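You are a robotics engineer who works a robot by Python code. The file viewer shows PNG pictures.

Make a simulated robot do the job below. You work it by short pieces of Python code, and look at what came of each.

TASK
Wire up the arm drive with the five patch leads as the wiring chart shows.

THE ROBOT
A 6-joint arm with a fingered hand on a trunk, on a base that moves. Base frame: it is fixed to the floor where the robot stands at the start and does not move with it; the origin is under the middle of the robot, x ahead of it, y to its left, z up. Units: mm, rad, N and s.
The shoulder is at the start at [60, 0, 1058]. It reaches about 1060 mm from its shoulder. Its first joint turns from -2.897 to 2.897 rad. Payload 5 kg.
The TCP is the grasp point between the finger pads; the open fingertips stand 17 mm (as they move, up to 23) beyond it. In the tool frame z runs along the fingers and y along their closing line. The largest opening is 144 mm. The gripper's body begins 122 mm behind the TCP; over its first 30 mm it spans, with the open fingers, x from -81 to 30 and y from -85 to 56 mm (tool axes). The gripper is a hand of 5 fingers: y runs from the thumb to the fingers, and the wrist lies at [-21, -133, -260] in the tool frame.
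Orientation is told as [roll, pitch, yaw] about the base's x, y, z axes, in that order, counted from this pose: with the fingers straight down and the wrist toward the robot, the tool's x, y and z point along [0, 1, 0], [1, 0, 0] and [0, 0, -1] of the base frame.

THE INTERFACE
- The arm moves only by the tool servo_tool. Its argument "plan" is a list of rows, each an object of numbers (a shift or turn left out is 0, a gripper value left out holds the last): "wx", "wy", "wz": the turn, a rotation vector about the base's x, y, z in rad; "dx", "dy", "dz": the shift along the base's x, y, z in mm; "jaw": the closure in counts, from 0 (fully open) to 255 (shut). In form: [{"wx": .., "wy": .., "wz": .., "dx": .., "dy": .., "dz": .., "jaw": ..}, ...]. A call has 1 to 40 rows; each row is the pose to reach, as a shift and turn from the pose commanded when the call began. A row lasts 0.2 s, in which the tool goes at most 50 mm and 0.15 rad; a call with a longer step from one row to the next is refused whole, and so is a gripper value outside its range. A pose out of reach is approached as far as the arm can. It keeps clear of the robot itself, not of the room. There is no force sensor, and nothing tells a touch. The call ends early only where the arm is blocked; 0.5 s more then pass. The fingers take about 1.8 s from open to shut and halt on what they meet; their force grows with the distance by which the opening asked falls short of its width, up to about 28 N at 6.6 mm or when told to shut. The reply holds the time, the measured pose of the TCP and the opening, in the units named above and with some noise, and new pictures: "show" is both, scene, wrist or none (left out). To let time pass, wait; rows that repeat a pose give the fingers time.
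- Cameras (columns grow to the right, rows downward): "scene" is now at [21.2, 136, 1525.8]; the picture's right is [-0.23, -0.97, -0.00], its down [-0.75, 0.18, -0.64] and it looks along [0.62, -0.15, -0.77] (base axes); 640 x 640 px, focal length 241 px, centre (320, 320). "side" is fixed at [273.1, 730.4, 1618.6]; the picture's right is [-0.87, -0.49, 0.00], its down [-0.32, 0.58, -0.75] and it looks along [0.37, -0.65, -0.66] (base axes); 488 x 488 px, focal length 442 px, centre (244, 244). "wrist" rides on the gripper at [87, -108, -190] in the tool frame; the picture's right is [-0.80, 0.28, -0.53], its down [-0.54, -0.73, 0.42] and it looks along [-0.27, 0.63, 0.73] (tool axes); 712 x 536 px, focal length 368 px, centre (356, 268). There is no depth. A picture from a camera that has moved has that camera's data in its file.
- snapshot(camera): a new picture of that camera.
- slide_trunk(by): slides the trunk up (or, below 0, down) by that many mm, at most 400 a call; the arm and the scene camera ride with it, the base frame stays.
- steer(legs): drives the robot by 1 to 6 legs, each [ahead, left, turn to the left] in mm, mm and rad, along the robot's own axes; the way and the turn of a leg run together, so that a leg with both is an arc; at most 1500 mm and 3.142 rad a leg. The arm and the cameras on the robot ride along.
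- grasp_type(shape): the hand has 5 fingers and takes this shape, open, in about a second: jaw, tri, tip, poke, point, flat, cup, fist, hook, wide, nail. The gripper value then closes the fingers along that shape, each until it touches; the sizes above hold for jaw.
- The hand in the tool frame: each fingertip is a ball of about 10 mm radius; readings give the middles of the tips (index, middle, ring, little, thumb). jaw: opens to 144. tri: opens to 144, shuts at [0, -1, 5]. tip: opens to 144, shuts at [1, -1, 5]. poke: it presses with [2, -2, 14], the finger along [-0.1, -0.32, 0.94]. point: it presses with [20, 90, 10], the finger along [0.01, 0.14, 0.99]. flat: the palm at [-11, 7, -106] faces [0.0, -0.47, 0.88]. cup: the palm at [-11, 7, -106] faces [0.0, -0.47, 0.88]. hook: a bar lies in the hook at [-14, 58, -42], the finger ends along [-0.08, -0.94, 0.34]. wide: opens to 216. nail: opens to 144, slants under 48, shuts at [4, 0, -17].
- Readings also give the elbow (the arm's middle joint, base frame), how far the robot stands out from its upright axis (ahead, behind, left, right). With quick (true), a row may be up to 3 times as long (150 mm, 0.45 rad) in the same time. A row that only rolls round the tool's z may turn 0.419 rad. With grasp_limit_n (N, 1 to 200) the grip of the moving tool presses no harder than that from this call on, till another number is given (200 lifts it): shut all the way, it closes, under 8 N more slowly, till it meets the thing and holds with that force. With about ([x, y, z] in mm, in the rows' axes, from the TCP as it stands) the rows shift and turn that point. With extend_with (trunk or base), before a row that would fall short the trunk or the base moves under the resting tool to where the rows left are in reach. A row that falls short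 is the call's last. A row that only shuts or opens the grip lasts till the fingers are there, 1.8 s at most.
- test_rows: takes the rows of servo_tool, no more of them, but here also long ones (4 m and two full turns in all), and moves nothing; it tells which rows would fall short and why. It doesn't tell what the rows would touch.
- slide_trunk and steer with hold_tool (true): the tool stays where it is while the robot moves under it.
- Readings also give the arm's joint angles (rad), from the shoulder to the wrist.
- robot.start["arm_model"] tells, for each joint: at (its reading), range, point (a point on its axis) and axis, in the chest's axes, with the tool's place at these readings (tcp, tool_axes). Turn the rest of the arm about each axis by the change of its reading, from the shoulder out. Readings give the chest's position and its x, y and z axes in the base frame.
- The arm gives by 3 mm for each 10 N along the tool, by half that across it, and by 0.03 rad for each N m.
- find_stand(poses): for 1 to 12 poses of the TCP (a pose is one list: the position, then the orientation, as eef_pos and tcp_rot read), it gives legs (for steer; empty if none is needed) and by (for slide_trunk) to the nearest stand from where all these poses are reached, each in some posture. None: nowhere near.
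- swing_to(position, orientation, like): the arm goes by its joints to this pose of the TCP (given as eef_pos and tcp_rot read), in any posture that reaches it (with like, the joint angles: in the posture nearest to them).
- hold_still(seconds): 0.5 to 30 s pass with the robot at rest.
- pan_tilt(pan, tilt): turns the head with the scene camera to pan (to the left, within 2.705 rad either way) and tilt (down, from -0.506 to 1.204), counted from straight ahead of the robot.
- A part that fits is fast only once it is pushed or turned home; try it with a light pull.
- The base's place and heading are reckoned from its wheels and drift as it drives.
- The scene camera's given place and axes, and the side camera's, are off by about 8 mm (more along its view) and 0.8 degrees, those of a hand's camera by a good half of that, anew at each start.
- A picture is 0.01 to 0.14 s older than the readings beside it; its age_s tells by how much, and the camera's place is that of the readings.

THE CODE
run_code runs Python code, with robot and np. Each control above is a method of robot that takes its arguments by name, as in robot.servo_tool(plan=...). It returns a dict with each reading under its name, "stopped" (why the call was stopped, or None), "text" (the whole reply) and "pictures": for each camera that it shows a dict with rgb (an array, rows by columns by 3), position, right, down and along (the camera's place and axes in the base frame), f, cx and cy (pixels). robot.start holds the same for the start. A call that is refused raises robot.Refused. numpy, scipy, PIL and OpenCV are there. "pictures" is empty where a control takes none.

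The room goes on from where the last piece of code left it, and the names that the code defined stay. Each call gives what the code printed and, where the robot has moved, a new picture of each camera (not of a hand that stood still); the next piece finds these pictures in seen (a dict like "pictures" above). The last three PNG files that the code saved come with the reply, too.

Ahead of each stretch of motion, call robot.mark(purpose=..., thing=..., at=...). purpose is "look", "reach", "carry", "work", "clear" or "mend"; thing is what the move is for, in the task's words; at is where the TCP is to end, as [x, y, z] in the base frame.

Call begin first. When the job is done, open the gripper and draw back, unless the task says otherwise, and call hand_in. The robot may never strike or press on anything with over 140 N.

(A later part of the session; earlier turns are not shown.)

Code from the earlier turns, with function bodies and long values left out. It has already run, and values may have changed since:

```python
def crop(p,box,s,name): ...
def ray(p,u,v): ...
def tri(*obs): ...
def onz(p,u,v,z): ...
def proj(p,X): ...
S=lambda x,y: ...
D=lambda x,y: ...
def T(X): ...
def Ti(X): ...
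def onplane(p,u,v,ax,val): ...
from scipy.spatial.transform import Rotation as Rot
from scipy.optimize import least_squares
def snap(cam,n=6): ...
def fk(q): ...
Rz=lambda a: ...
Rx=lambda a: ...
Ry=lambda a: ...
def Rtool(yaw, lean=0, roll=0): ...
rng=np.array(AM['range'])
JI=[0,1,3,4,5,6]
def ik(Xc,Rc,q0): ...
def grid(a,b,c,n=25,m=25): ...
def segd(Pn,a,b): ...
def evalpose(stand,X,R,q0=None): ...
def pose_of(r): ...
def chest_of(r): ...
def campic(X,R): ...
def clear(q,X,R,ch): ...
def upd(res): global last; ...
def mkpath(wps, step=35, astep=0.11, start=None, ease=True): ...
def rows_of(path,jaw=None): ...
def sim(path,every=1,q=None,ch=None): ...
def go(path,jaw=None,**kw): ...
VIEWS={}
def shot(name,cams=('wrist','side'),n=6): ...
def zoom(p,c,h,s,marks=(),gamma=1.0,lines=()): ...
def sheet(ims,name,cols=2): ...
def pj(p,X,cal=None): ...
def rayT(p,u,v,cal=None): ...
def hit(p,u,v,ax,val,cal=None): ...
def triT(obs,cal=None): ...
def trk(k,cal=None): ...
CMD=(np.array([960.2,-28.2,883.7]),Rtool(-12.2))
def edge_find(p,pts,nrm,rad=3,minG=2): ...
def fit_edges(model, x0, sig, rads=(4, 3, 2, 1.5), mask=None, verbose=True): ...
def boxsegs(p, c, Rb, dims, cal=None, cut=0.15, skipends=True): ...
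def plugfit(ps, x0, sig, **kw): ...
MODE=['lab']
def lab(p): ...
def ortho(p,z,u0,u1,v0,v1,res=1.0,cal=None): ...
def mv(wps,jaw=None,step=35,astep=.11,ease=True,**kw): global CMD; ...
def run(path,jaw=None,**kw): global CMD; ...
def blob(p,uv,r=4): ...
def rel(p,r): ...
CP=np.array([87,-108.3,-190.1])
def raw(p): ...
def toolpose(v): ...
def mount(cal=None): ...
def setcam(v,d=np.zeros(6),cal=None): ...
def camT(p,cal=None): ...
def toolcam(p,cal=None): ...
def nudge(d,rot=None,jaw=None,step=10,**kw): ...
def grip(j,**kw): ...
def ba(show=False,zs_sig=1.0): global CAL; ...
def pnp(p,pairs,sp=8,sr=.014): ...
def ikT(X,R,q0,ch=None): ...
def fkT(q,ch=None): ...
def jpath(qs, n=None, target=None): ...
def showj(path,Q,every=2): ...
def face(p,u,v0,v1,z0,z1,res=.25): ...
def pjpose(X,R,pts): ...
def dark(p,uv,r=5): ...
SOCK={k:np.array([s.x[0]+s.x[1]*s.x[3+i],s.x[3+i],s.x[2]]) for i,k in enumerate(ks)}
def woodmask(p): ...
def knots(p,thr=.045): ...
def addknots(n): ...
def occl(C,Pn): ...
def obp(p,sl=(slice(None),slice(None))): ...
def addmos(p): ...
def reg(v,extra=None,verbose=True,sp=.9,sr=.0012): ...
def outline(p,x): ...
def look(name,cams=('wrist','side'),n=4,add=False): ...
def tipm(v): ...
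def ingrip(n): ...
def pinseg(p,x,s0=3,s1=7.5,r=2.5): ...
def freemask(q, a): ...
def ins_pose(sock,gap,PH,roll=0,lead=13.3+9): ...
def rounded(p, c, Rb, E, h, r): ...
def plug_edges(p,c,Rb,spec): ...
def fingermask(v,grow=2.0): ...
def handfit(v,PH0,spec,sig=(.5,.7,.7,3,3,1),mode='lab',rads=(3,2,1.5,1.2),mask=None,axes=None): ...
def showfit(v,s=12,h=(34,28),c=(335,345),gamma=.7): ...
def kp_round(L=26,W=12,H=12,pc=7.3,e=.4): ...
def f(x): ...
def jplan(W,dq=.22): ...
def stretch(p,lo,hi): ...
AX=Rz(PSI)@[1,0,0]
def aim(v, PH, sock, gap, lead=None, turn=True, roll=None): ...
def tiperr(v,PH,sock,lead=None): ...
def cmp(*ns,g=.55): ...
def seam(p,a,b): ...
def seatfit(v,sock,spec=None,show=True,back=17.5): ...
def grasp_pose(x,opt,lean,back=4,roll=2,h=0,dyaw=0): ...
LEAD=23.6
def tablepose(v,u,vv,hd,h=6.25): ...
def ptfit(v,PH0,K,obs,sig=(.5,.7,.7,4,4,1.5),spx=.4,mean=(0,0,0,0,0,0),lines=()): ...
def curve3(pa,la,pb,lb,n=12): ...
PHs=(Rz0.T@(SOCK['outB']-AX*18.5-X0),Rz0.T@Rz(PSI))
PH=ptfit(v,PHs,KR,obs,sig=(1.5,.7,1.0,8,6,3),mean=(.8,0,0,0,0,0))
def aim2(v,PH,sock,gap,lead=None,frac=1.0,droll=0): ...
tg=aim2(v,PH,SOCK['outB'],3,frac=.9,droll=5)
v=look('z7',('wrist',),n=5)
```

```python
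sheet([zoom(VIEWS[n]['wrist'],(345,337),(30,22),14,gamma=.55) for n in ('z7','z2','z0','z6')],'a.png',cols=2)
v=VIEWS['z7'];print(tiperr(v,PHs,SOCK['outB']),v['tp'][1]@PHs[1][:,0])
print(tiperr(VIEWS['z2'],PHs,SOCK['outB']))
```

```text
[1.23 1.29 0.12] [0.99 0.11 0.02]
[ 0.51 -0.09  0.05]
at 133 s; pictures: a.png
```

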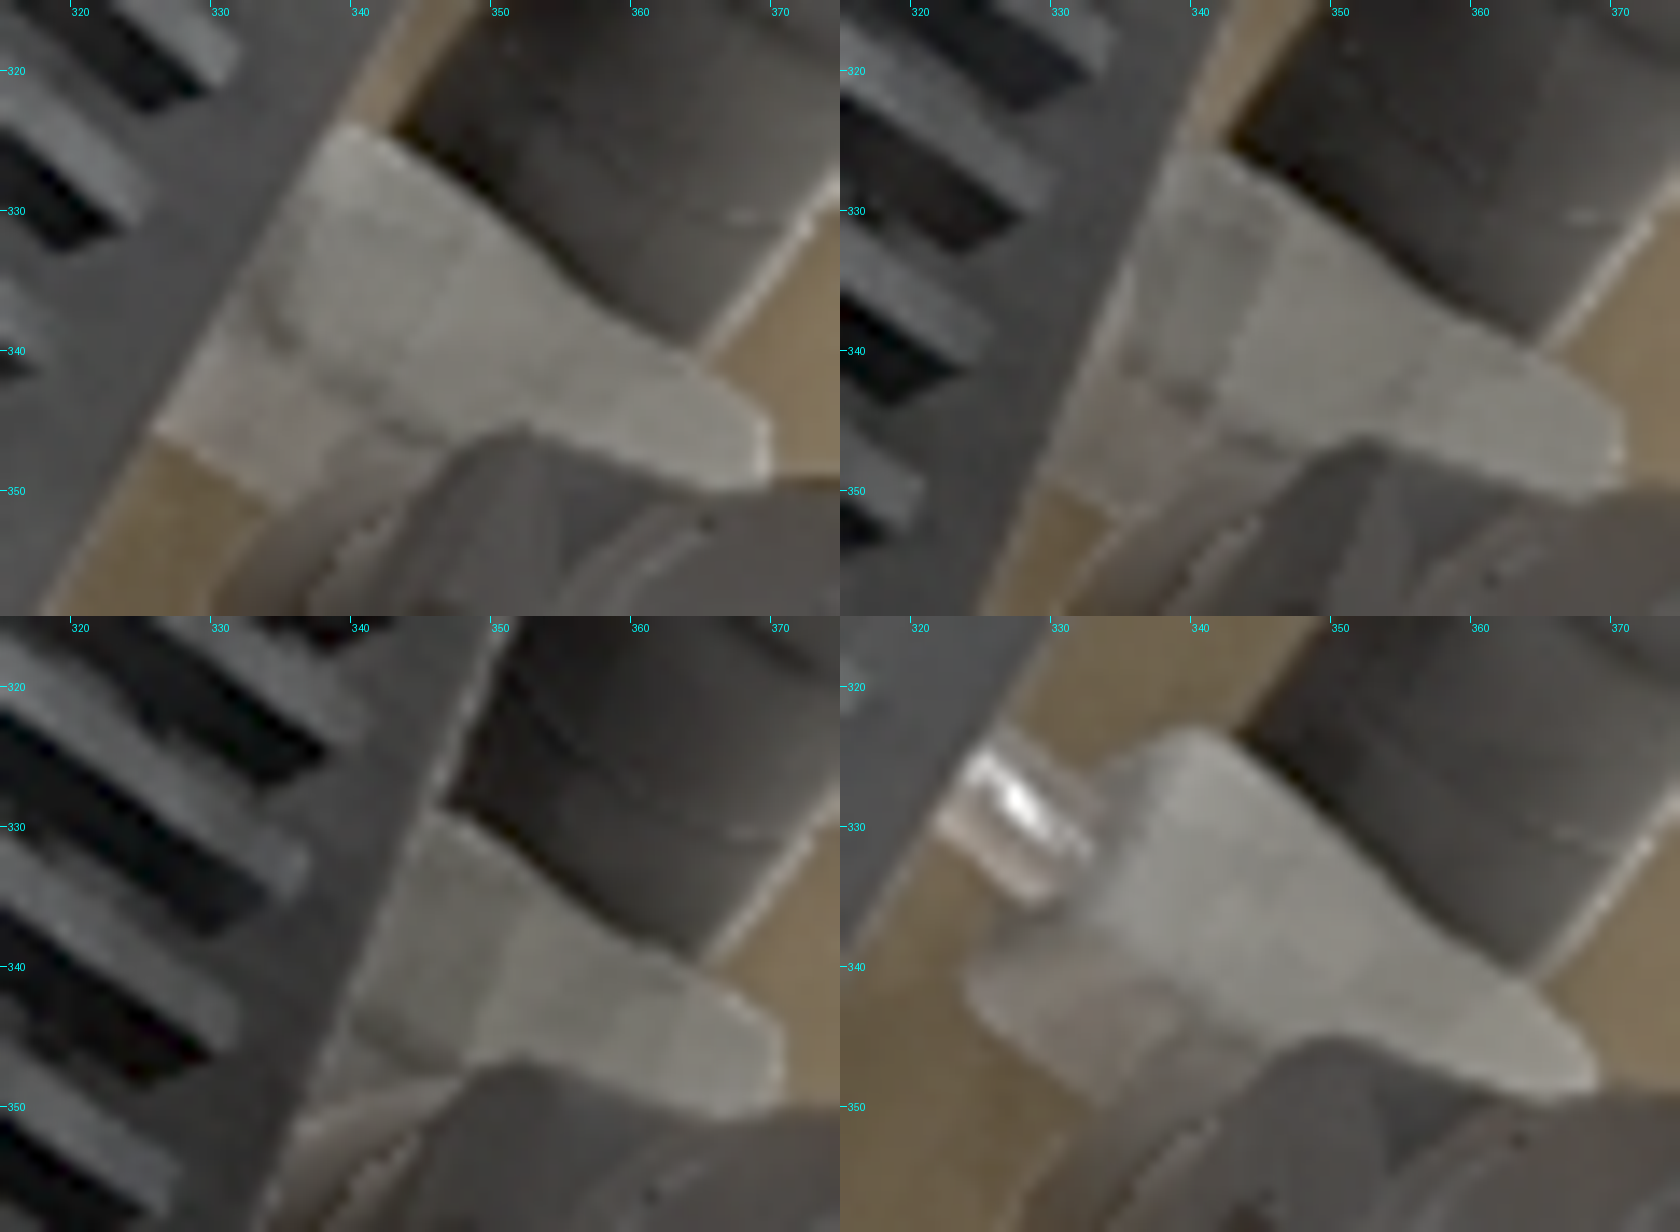

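```python
def about(P,rot,d=(0,0,0),base=None,act=None):
    # commanded pose after turning about the real point P by rot (deg) and shifting by d
    X,R=base or CMD;Xa=X if act is None else act;dR=Rot.from_rotvec(np.radians(rot)).as_matrix()
    return X+(P+dR@(Xa-P)-Xa)+np.array(d,float),dR@R
v=VIEWS['z7'];S_=SOCK['outB']
a=about(S_,[0,.5,-4.5],AX*1.5+[0,-.4,.3],act=v['tp'][0]);b=(a[0]+AX*4.0,a[1])
mv([a,b],step=1.6,astep=.04,ease=False)
v=look('z8',('wrist',),n=5);print(tiperr(v,PHs,S_),v['tp'][0]-CMD[0])
sheet([zoom(VIEWS[n]['wrist'],(345,337),(30,22),14,gamma=.55) for n in ('z8','z0')],'a.png',cols=2)
```

```text
t 134.0 stop None X [ 789.  -125.6  846.2] rpy [ -4.1   3.8 -85.7] w 8.6 tips [1.8, 13.5, 4.7] [0.1, -13.9, 3.4] q [-0.309, 0.536, 0.0, 2.119, -1.019, 1.005, 2.122] chestz 1177.7
   err [-2.9 -0.4 -1.6] [-0.17 -0.07 -0.15]
reg d [-0.9   1.08 -0.32] [-0.06 -0.04  0.05] sd [0.06 0.05 0.09] ncc 0.92 n 20052 TCP [ 788.33 -124.57  846.96]
[3.52 1.28 0.44] [-3.58  0.58 -0.81]
at 134 s; pictures: scene, wrist, side, a.png
```

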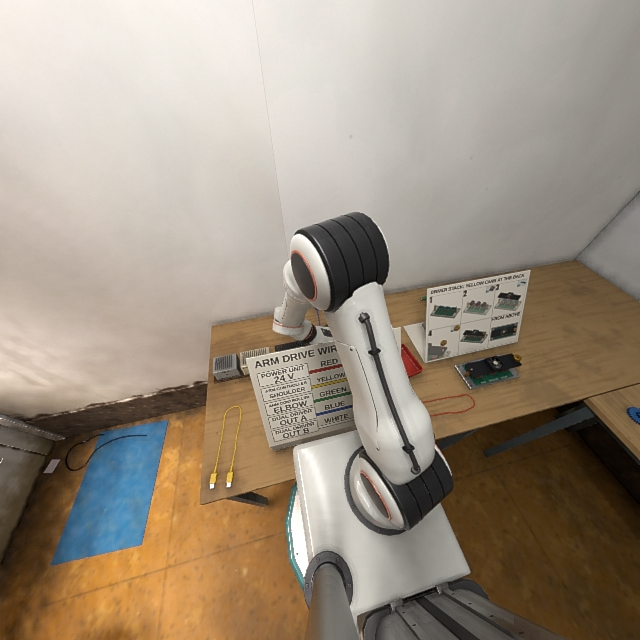

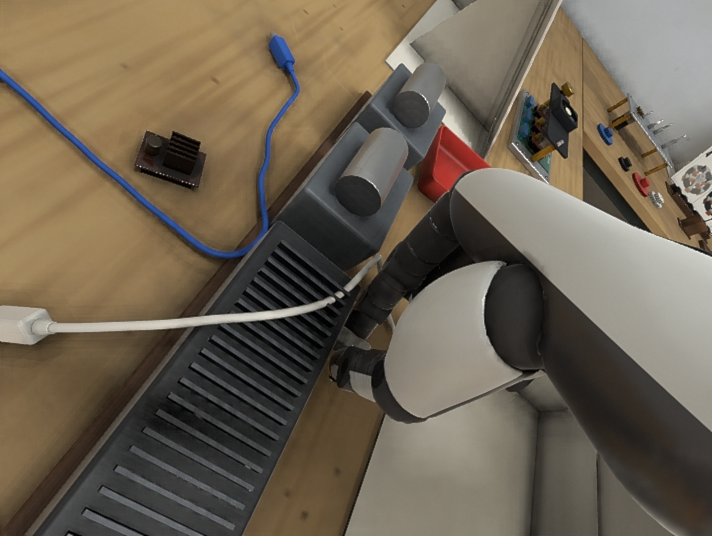

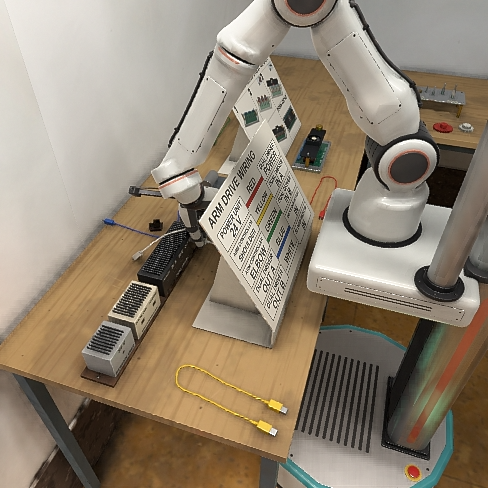

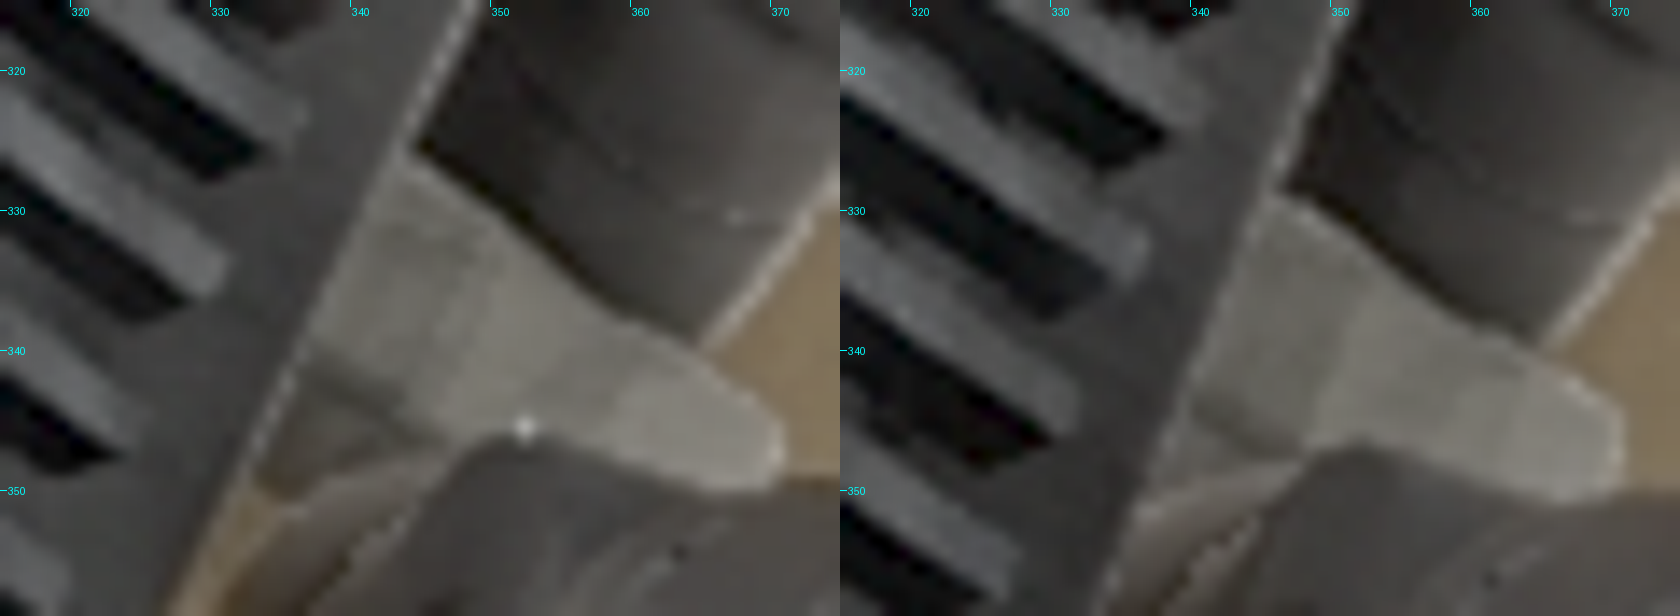

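```python
nudge(AX*2.2+[0,-.7,-.2],step=1.2,ease=False)
v=look('z9',('wrist',),n=5);print(tiperr(v,PHs,S_),v['tp'][0]-CMD[0])
sheet([zoom(VIEWS[n]['wrist'],(345,337),(30,22),14,gamma=.55) for n in ('z9','z0')],'a.png',cols=2)
```

```text
t 134.8 stop None X [ 790.5 -127.4  847. ] rpy [ -4.2   3.8 -85.7] w 8.5 tips [1.8, 13.5, 4.7] [-0.9, -13.8, 4.2] q [-0.307, 0.541, 0.0, 2.114, -1.019, 1.007, 2.119] chestz 1178.0
   err [-3.6 -1.6 -0.6] [-0.17  0.04 -0.14]
reg d [-0.14  0.85 -0.67] [-0.06 -0.07  0.01] sd [0.06 0.06 0.09] ncc 0.92 n 20187 TCP [ 790.12 -125.63  846.45]
[ 5.31  0.17 -0.11] [-3.98  0.19 -1.12]
at 135 s; pictures: scene, wrist, side, a.png
```

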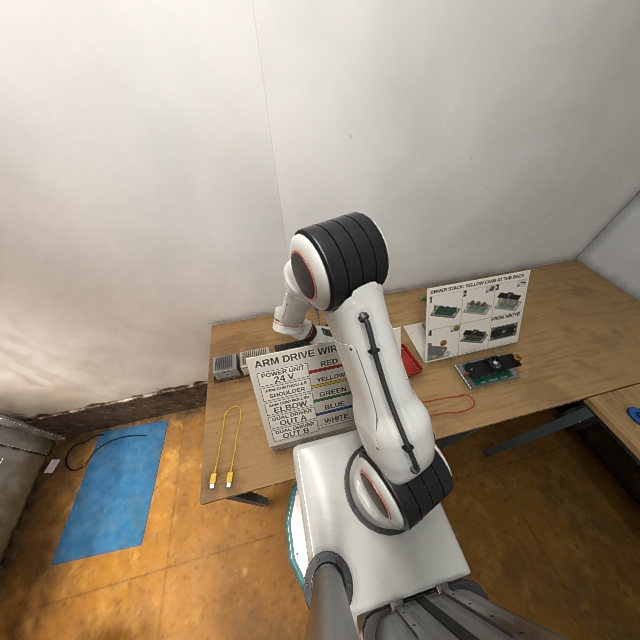

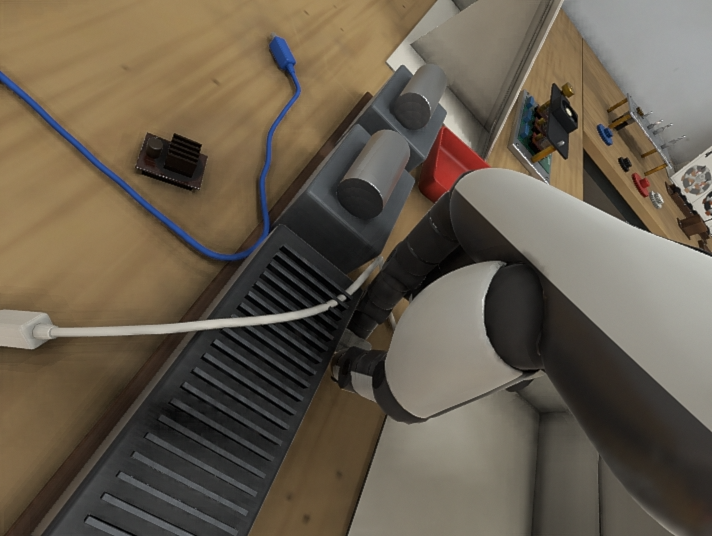

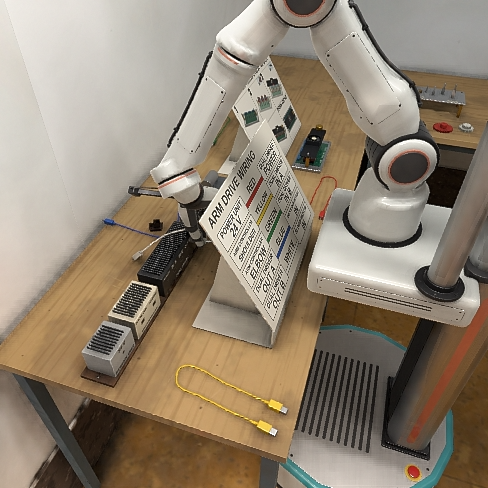

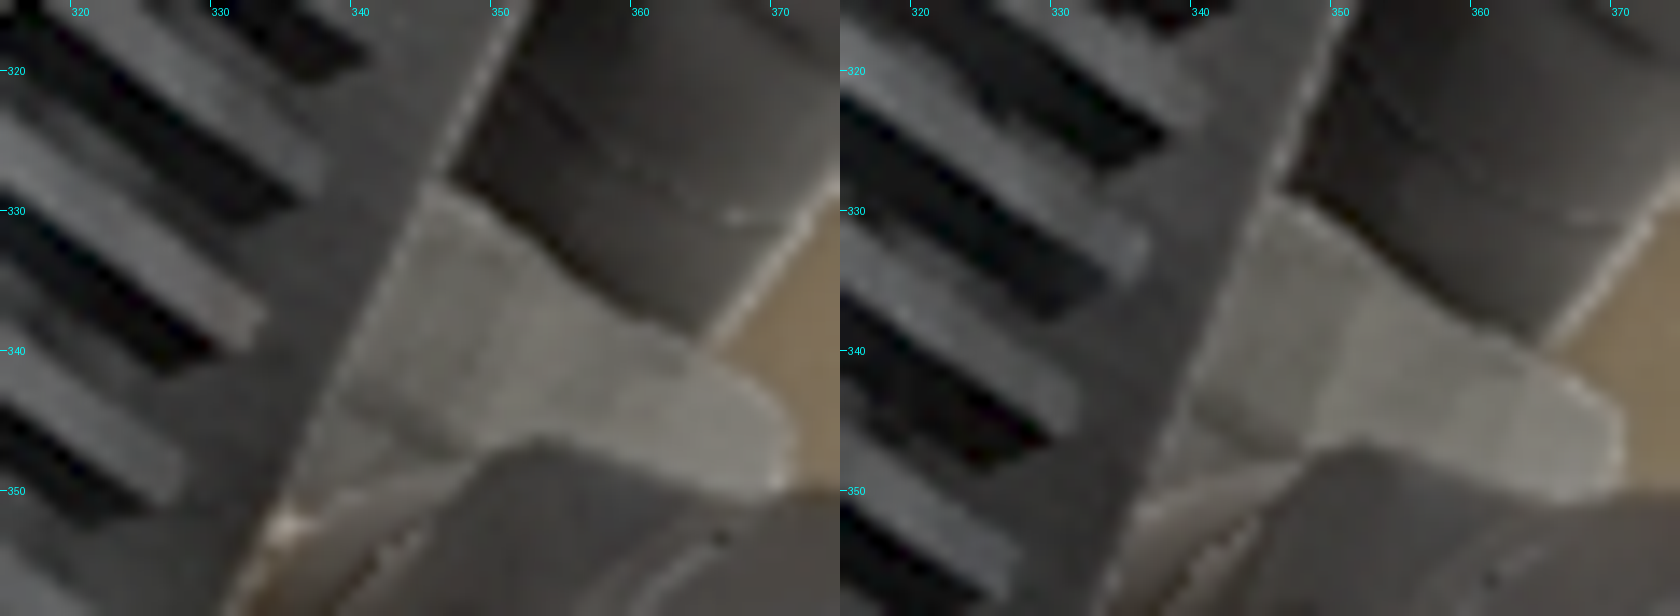

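```python
nudge(AX*2.4,step=1.2,ease=False)
v=look('z10',('wrist',),n=5);print(tiperr(v,PHs,S_),v['tp'][0]-CMD[0])
sheet([zoom(VIEWS[n]['wrist'],(345,337),(30,22),14,gamma=.55) for n in ('z10','z9')],'a.png',cols=2)
```

```text
t 135.5 stop None X [ 790.2 -127.1  846.6] rpy [ -4.5   3.7 -85.8] w 8.3 tips [2.8, 12.8, 4.4] [-0.9, -13.8, 4.2] q [-0.305, 0.543, 0.0, 2.11, -1.018, 1.012, 2.115] chestz 1178.0
   err [-6.3 -1.3 -1. ] [-0.31  0.26 -0.24]
reg d [-0.59  0.38  0.06] [-0.06 -0.07  0.02] sd [0.06 0.06 0.09] ncc 0.92 n 20109 TCP [ 789.93 -126.44  846.58]
[ 5.11 -0.71 -0.05] [-6.57 -0.64 -0.99]
at 136 s; pictures: scene, wrist, side, a.png
```

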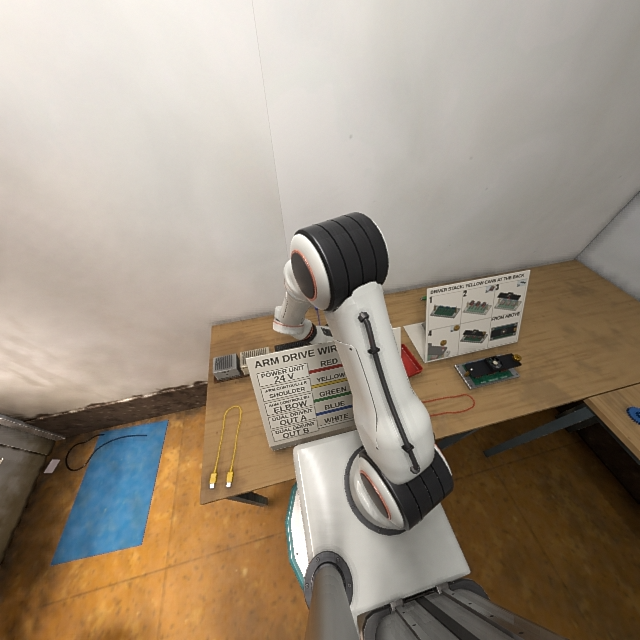

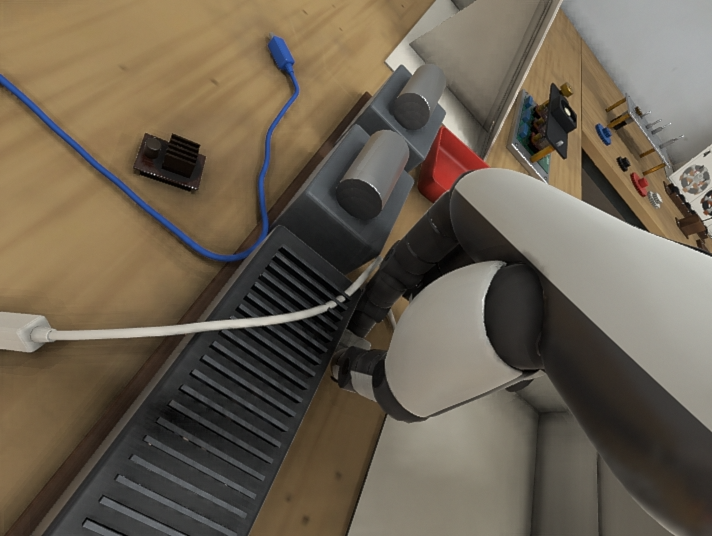

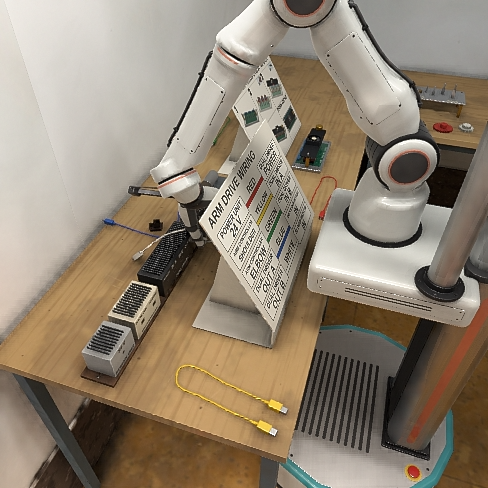

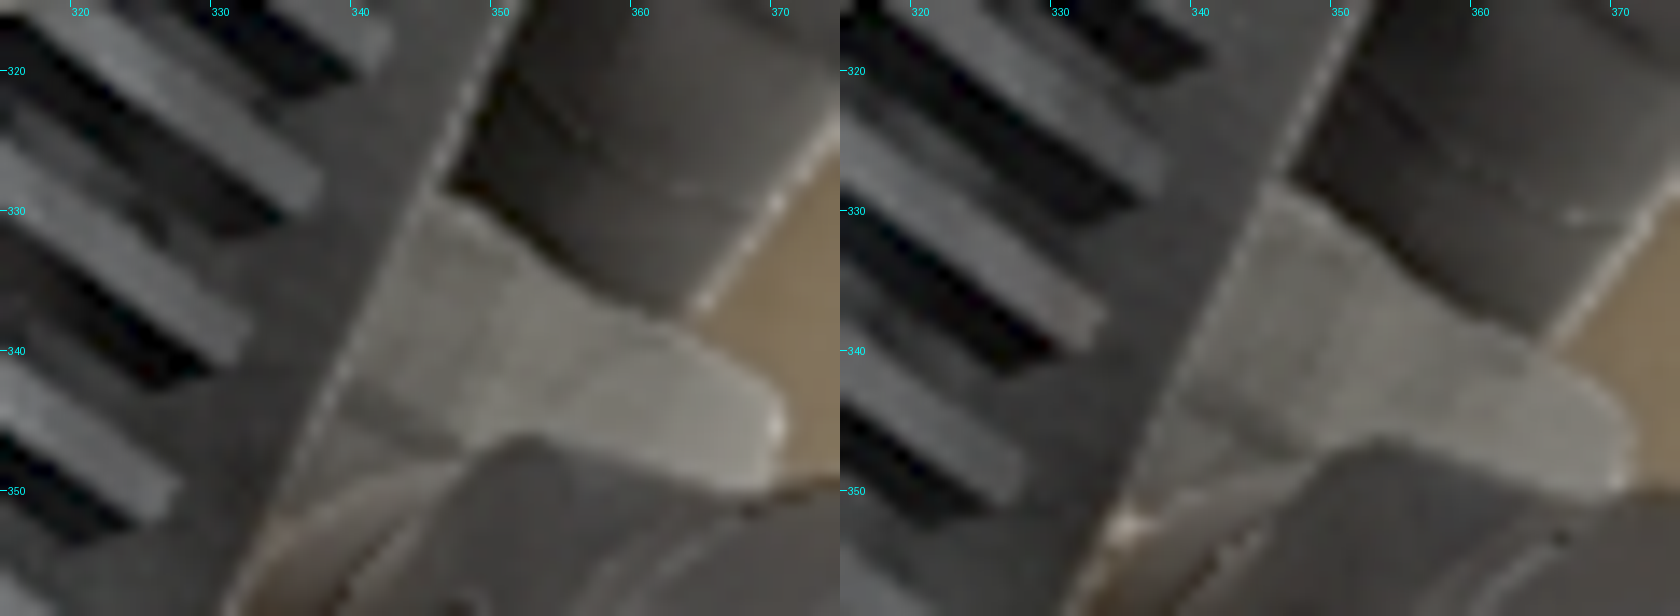

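```python
nudge(-AX*8.0+[0,0,0],step=3,ease=False)
v=look('z11',('wrist','side'),n=5);print(tiperr(v,PHs,S_),v['tp'][0]-CMD[0])
sheet([zoom(VIEWS[n]['wrist'],(345,337),(30,22),14,gamma=.55) for n in ('z11','z0')],'a.png',cols=2)
sheet([zoom(v['side'],(150,250),(40,30),10),zoom(v['wrist'],(60,325),(60,45),6.6)],'b.png')
```

```text
t 136.4 stop None X [ 789.5 -125.9  847.7] rpy [ -4.    3.9 -85.4] w 8.0 tips [1.4, 13.3, 5.1] [1.8, -14.5, 3.8] q [-0.311, 0.532, 0.0, 2.126, -1.023, 1.0, 2.131] chestz 1177.9
   err [1.  0.  0.1] [-0.04 -0.23  0.07]
reg d [-0.32  0.41 -0.52] [-0.05 -0.07  0.02] sd [0.06 0.05 0.09] ncc 0.92 n 20357 TCP [ 788.98 -124.85  846.88]
[4.18 1.04 0.46] [ 0.47  1.02 -0.69]
at 136 s; pictures: scene, wrist, side, a.png, b.png
```

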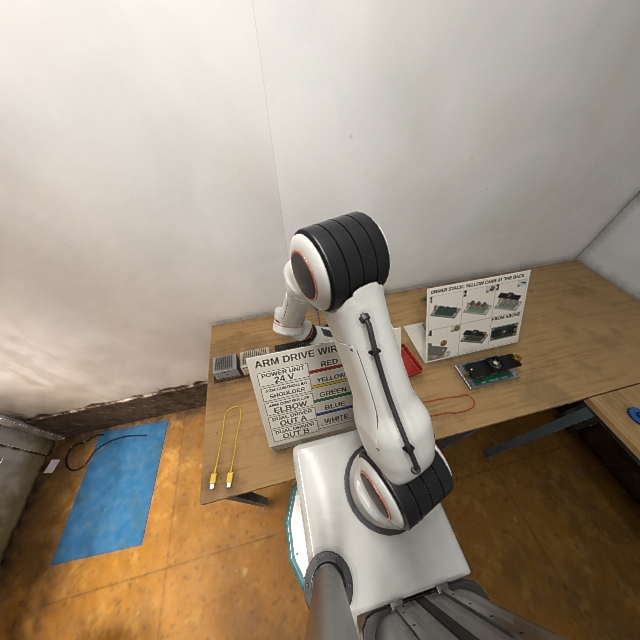

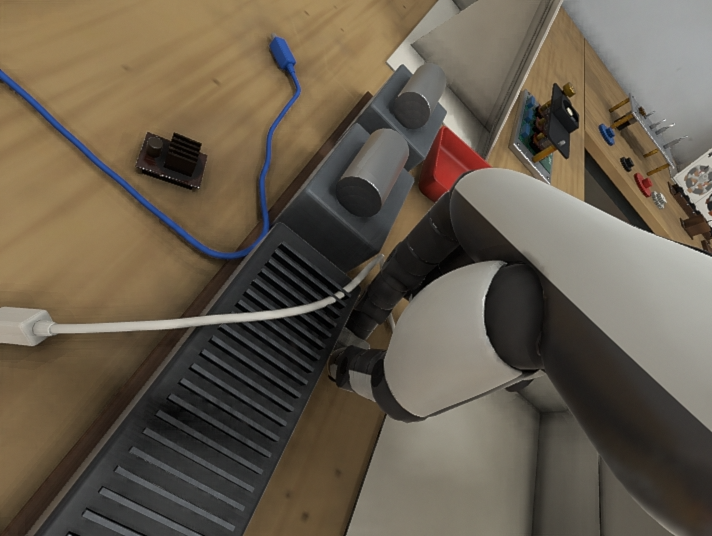

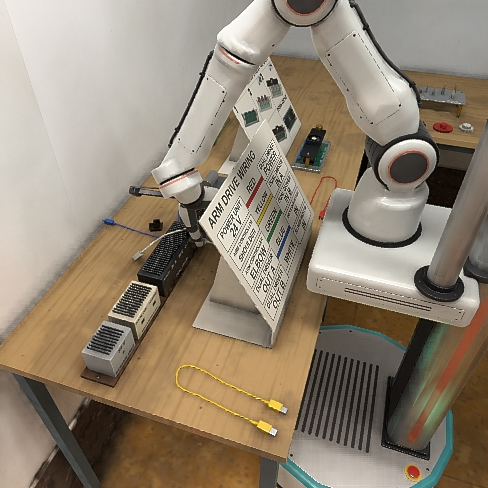

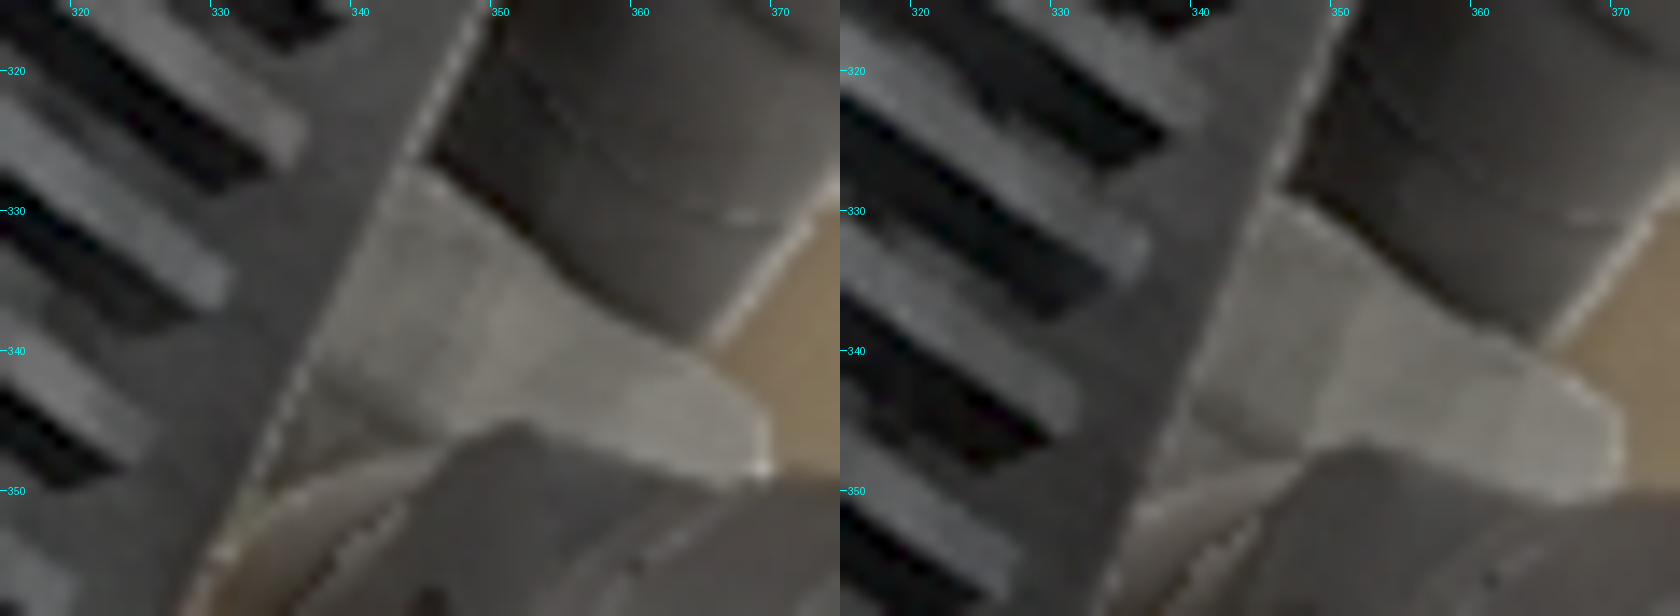

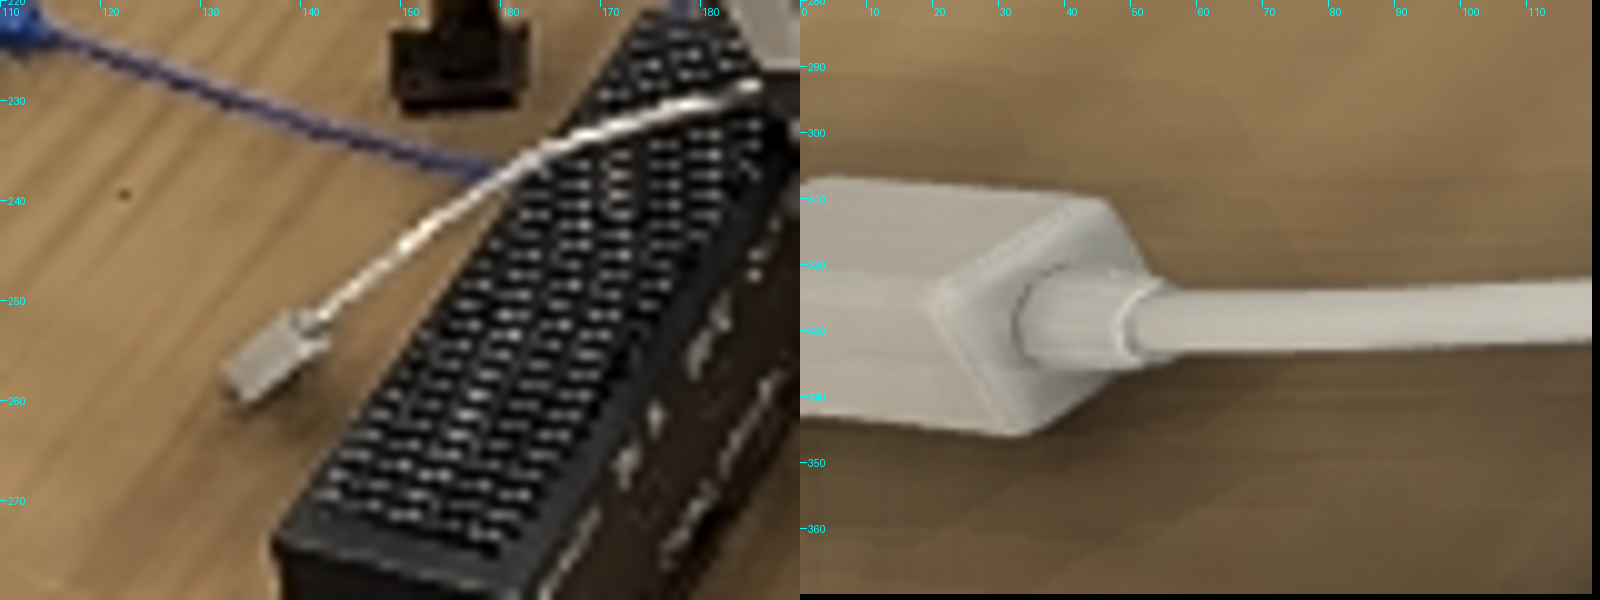

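```python
v=VIEWS['z11']
c=triT([(v['wrist'],34,327.5),(v['side'],140.5,253)]);print('rear face centre',c)
print(curve3(v['wrist'],[(55,329),(120,327),(200,321),(270,314),(330,298)],v['side'],[(142,252),(150,244),(160,237),(170,233),(186,228)],6).round(1))
MODE[0]='chroma'
ps=[VIEWS[k]['wrist'] for k in ('z7','z11')]+[v['side']]
def rearfit(p,corners,x0,extra=()):
    K=np.array([[-13.2,-5.8,5.8],[-13.2,5.8,5.8],[-13.2,5.8,-5.8],[-13.2,-5.8,-5.8]])
    def f(x):
        R=Rz(x[3])@Ry(-x[4])@Rx(x[5]);r=[(pj(p,x[:3]+R@K[i])-cc) for i,cc in corners.items()]
        for q,k,uv in extra: r.append((pj(q,x[:3]+R@np.array(k))-uv))
        return np.concatenate(r)
    s=least_squares(f,x0);print(s.x,s.fun.round(1));return s.x
sheet([zoom(VIEWS['z7']['wrist'],(40,300),(40,30),10),zoom(VIEWS['z11']['wrist'],(40,327),(40,30),10)],'a.png')
```

```text
rear face centre [930.97 -43.05 828.68]
[[ 922.9  -45.7  837.     0.1]
 [ 904.3  -54.   858.8    0.1]
 [ 887.8  -64.3  871.6    0.1]
 [ 871.   -77.   879.5    0.1]
 [ 852.2  -94.   882.3    0.1]
 [ 831.4 -120.1  880.     1.4]]
at 136 s; pictures: a.png
```

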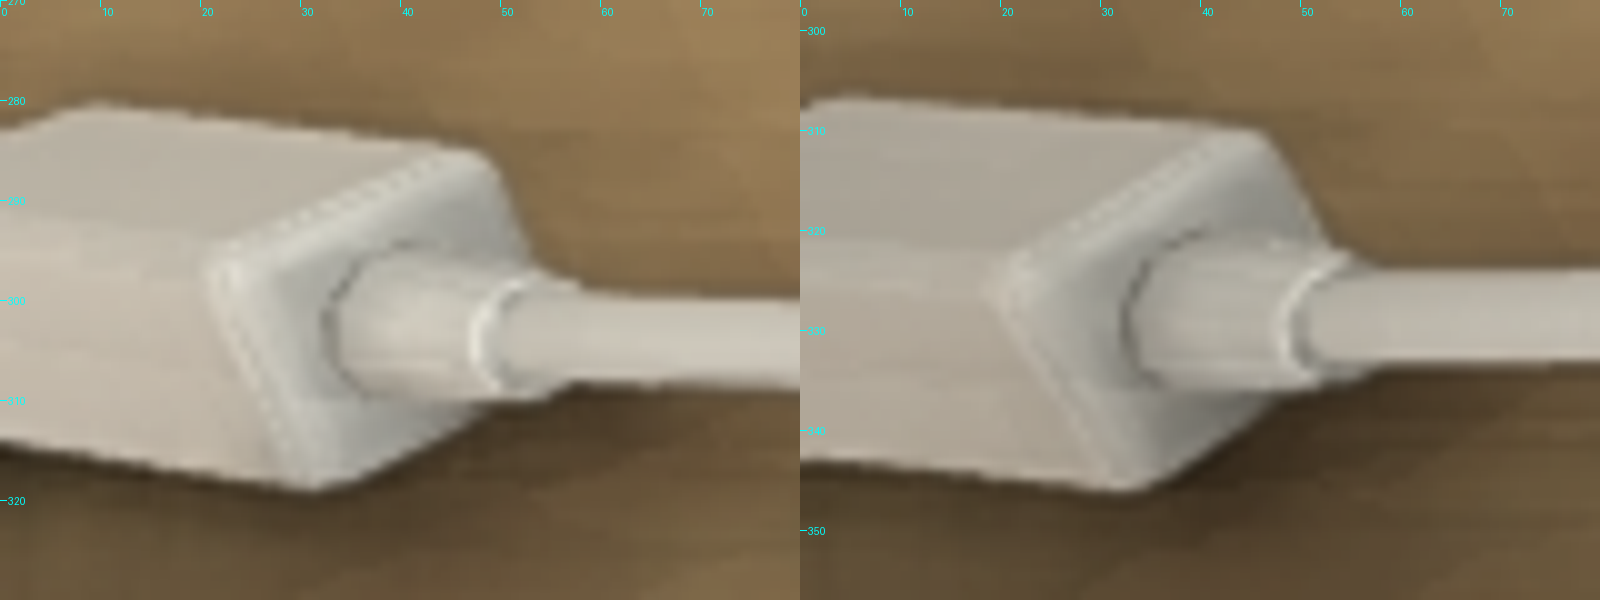

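```python
v=VIEWS['z11']
x=rearfit(v['wrist'],{0:(45,311.3),1:(21.8,325.5),2:(33,344.8)},[942,-38,820,25,-40,40],extra=[(v['side'],[0,0,0],(137.3,255.5)),(VIEWS['z7']['wrist'],[13.2,-5.8,5.8],(9.5,281.5)),(v['wrist'],[13.2,-5.8,5.8],(4.5,307.8))])
x9=np.r_[x,27.2,12.6,12.4]
x9,_=plugfit([VIEWS['z7']['wrist'],v['wrist'],v['side']],x9,[2,2,2,5,5,8,.1,.3,.3],rads=(2.5,2,1.5))
Rp=Rz(x9[3])@Ry(-x9[4])@Rx(x9[5]);print('tip',x9[:3]+Rp[:,0]*23.6,Rp)
sheet([zoom(VIEWS['z7']['wrist'],(40,300),(40,30),10,lines=outline(VIEWS['z7']['wrist'],x9)),zoom(v['side'],(140,255),(16,12),25,lines=outline(v['side'],x9))],'a.png')
```

```text
[939.05 -42.07 814.33  16.45 -45.39  31.49] [ 0.8 -0.6 -0.8 -0.4  0.3  1.   1.2  1.   0.   0.3 -0.3 -0.4]
fit [937.83 -41.51 819.81  16.69 -45.24  31.24  27.2   11.73  12.09] n 126 med px 0.07
tip [953.75 -36.74 803.05] [[ 0.67  0.11  0.73]
 [ 0.2   0.92 -0.32]
 [-0.71  0.37  0.6 ]]
at 136 s; pictures: a.png
```

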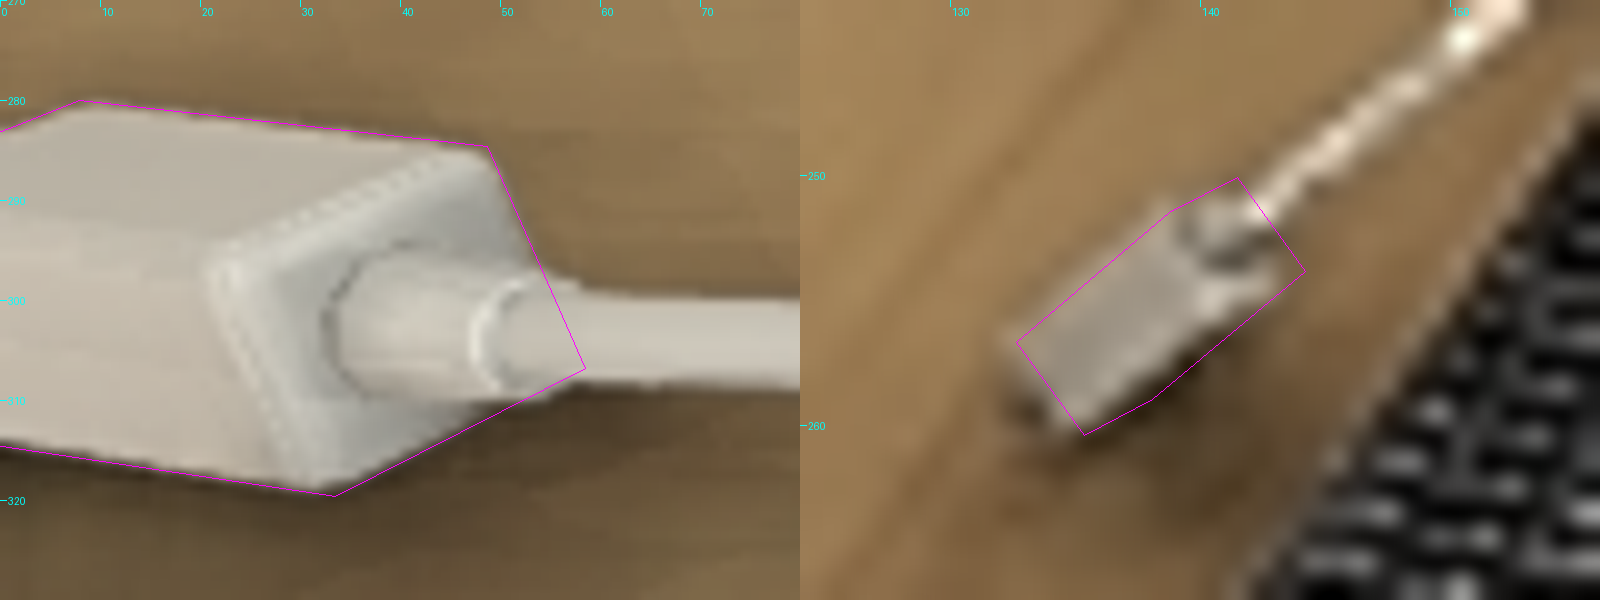

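```python
FL=np.diag([1.,-1,-1])
HP=np.array([[25,50,-110],[25,20,-150],[25,-10,-180],[34,-60,-90],[34,-85,-130],[20,58,-70],[-82,56,-120],[-82,-60,-184],[15,-94,-184],[-82,58,-60],[-70,0,-60]])
def wallc(X,R):
    return 1114-(X+R@[-21,-133,-260])[0],1114-(X+R@CP)[0],1114-(X+HP@R.T)[:,0].max(),(X+R@CP)[2]
res=[]
for a in range(-10,31,5):
    for c in range(-45,1,5):
        R=Rp@Rz(a)@Rx(c)@Ry(4)@FL;X=x9[:3]-R@[1,0,4.5]
        w=wallc(X,R)
        if w[0]>85 and w[1]>45 and w[2]>25:
            q,e=ikT(X,R,[-.4,.9,0,1.5,-1.2,1.5,2]);res.append((a,c));print(a,c,np.round(w),q[JI],round(e,1),(R.T@Rp[:,0]).round(2))
print(rng)
```

```text
5 -45 [ 97.  57.  56. 876.] [-0.46  1.51  0.56 -1.65  2.32  0.53] 0.0 [ 1.    0.06 -0.01]
10 -45 [113.  69.  64. 892.] [-0.46  1.36  0.8  -1.48  2.07  0.75] 0.0 [0.99 0.12 0.05]
10 -40 [ 96.  56.  55. 900.] [-0.43  1.38  0.74 -1.43  2.11  0.68] 0.0 [0.99 0.13 0.04]
15 -45 [130.  82.  70. 907.] [-0.45  1.25  0.98 -1.37  1.88  0.88] 0.0 [0.98 0.18 0.12]
15 -40 [112.  69.  63. 915.] [-0.42  1.27  0.92 -1.31  1.91  0.82] 0.0 [0.98 0.2  0.1 ]
15 -35 [ 94.  55.  54. 922.] [-0.39  1.29  0.86 -1.27  1.94  0.75] 0.0 [0.97 0.21 0.08]
20 -45 [147.  96.  76. 923.] [-0.45  1.16  1.12 -1.29  1.71  0.99] 0.0 [0.95 0.24 0.18]
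20 -40 [128.  82.  69. 930.] [-0.42  1.17  1.07 -1.23  1.73  0.91] 0.0 [0.95 0.26 0.15]
20 -35 [109.  68.  61. 937.] [-0.38  1.19  1.01 -1.17  1.76  0.84] 0.0 [0.95 0.28 0.13]
20 -30 [ 91.  54.  53. 941.] [-0.35  1.22  0.95 -1.12  1.81  0.76] 0.0 [0.95 0.3  0.11]
25 -45 [163. 109.  80. 937.] [-0.44  1.08  1.25 -1.24  1.55  1.07] 0.0 [0.92 0.3  0.23]
25 -40 [144.  95.  74. 945.] [-0.41  1.09  1.19 -1.17  1.57  0.98] 0.0 [0.92 0.32 0.21]
25 -35 [124.  81.  67. 951.] [-0.38  1.11  1.14 -1.1   1.6   0.9 ] 0.0 [0.92 0.35 0.18]
25 -30 [106.  67.  59. 955.] [-0.34  1.14  1.07 -1.04  1.64  0.81] 0.0 [0.92 0.37 0.15]
25 -25 [ 88.  53.  51. 958.] [-0.31  1.17  1.   -0.99  1.7   0.73] 0.0 [0.92 0.38 0.11]
30 -45 [179. 123.  83. 952.] [-0.43  1.01  1.36 -1.2   1.4   1.14] 0.0 [0.89 0.35 0.29]
30 -40 [159. 108.  78. 959.] [-0.4   1.02  1.31 -1.11  1.42  1.04] 0.0 [0.89 0.38 0.26]
30 -35 [139.  94.  72. 964.] [-0.36  1.04  1.25 -1.04  1.45  0.95] 0.0 [0.88 0.41 0.23]
30 -30 [120.  79.  65. 968.] [-0.33  1.07  1.18 -0.97  1.49  0.85] 0.0 [0.88 0.43 0.19]
30 -25 [101.  65.  56. 971.] [-0.3   1.1   1.11 -0.92  1.55  0.75] 0.0 [0.88 0.45 0.15]
[[-2.86  2.86]
 [-1.47  2.06]
 [ 0.    0.  ]
 [ 0.03  2.57]
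 [-2.86  2.86]
 [-2.86  2.86]
 [-3.    3.  ]]
at 136 s; pictures: none, as the robot has not moved
```

```python
Rg=Rtool(17-90,-22,12);print(np.round(wallc(x9[:3],Rg)))
robot.mark(purpose='clear',thing='white plug in DRIVER OUT B',at=list(map(float,Ti([787,-125,895]))))
run((CMD,[(CMD[0]+AX*.6,CMD[1])]),jaw=205)
R1=CMD[1]
wps=[([788,-125.5,885],R1),([825,-105,935],Rtool(-82,-8,6)),([912,-50,905],Rg)]
path=mkpath(wps,step=32,start=CMD);sim(path,2)
robot.mark(purpose='reach',thing='second white plug',at=list(map(float,Ti(x9[:3]))))
run(path)
v=look('a1',('wrist','side'),n=4)
x9,_=plugfit([v['wrist'],v['side']],x9,[3,3,1,5,4,8,.1,.3,.3],rads=(6,4,2.5,1.5))
sheet([zoom(v['wrist'],pj(v['wrist'],x9[:3]),(40,30),10,lines=outline(v['wrist'],x9)),zoom(v['side'],(140,255),(16,12),25,lines=outline(v['side'],x9))],'a.png')
```

```text
[116.  44.  82. 981.]
t 137.9 stop None X [ 791.3 -125.2  848.3] rpy [ -3.9   3.9 -85.3] w 28.3 tips [1.1, 24.8, 5.7] [0.2, -24.5, 4.0] q [-0.307, 0.534, 0.0, 2.122, -1.025, 0.998, 2.129] chestz 1177.9
   err [2.1 0.7 0.7] [-0.03 -0.29  0.24]
0 [ 788. -126.  867.] [-0.31  0.48  2.13 -1.01  1.03  2.08] 0 {'chart1': (90, 94, 208)}
2 [ 802. -118.  918.] [-0.3   0.4   2.07 -0.96  1.17  1.86] 0 {'chart1': (133, 112, 216)}
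4 [851. -90. 934.] [-0.29  0.53  1.8  -0.92  1.36  1.55] 0 {}
6 [895. -61. 918.] [-0.3   0.74  1.5  -0.91  1.54  1.3 ] 0 {'wall': (168, 168, 91)}
7 [912. -50. 905.] [-0.3   0.83  1.37 -0.92  1.61  1.21] 0 {'wall': (141, 141, 69)}
t 140.0 stop None X [913.9 -47.9 907.2] rpy [-22.3  11.1 -77.7] w 28.3 tips [1.1, 24.8, 5.7] [0.2, -24.5, 4.0] q [-0.304, 0.834, 0.0, 1.361, -0.923, 1.62, 1.204] chestz 1177.9
   err [1.9 2.1 2.2] [ 0.03 -0.15 -0.17]
reg d [ 0.18 -0.22 -0.86] [-0.08  0.01  0.03] sd [0.08 0.06 0.09] ncc 0.89 n 30055 TCP [914.08 -47.27 906.41]
fit [939.6  -40.8  820.08  17.01 -43.86  30.77  27.26  11.93  12.36] n 60 med px 0.06
at 140 s; pictures: scene, wrist, side, a.png
```

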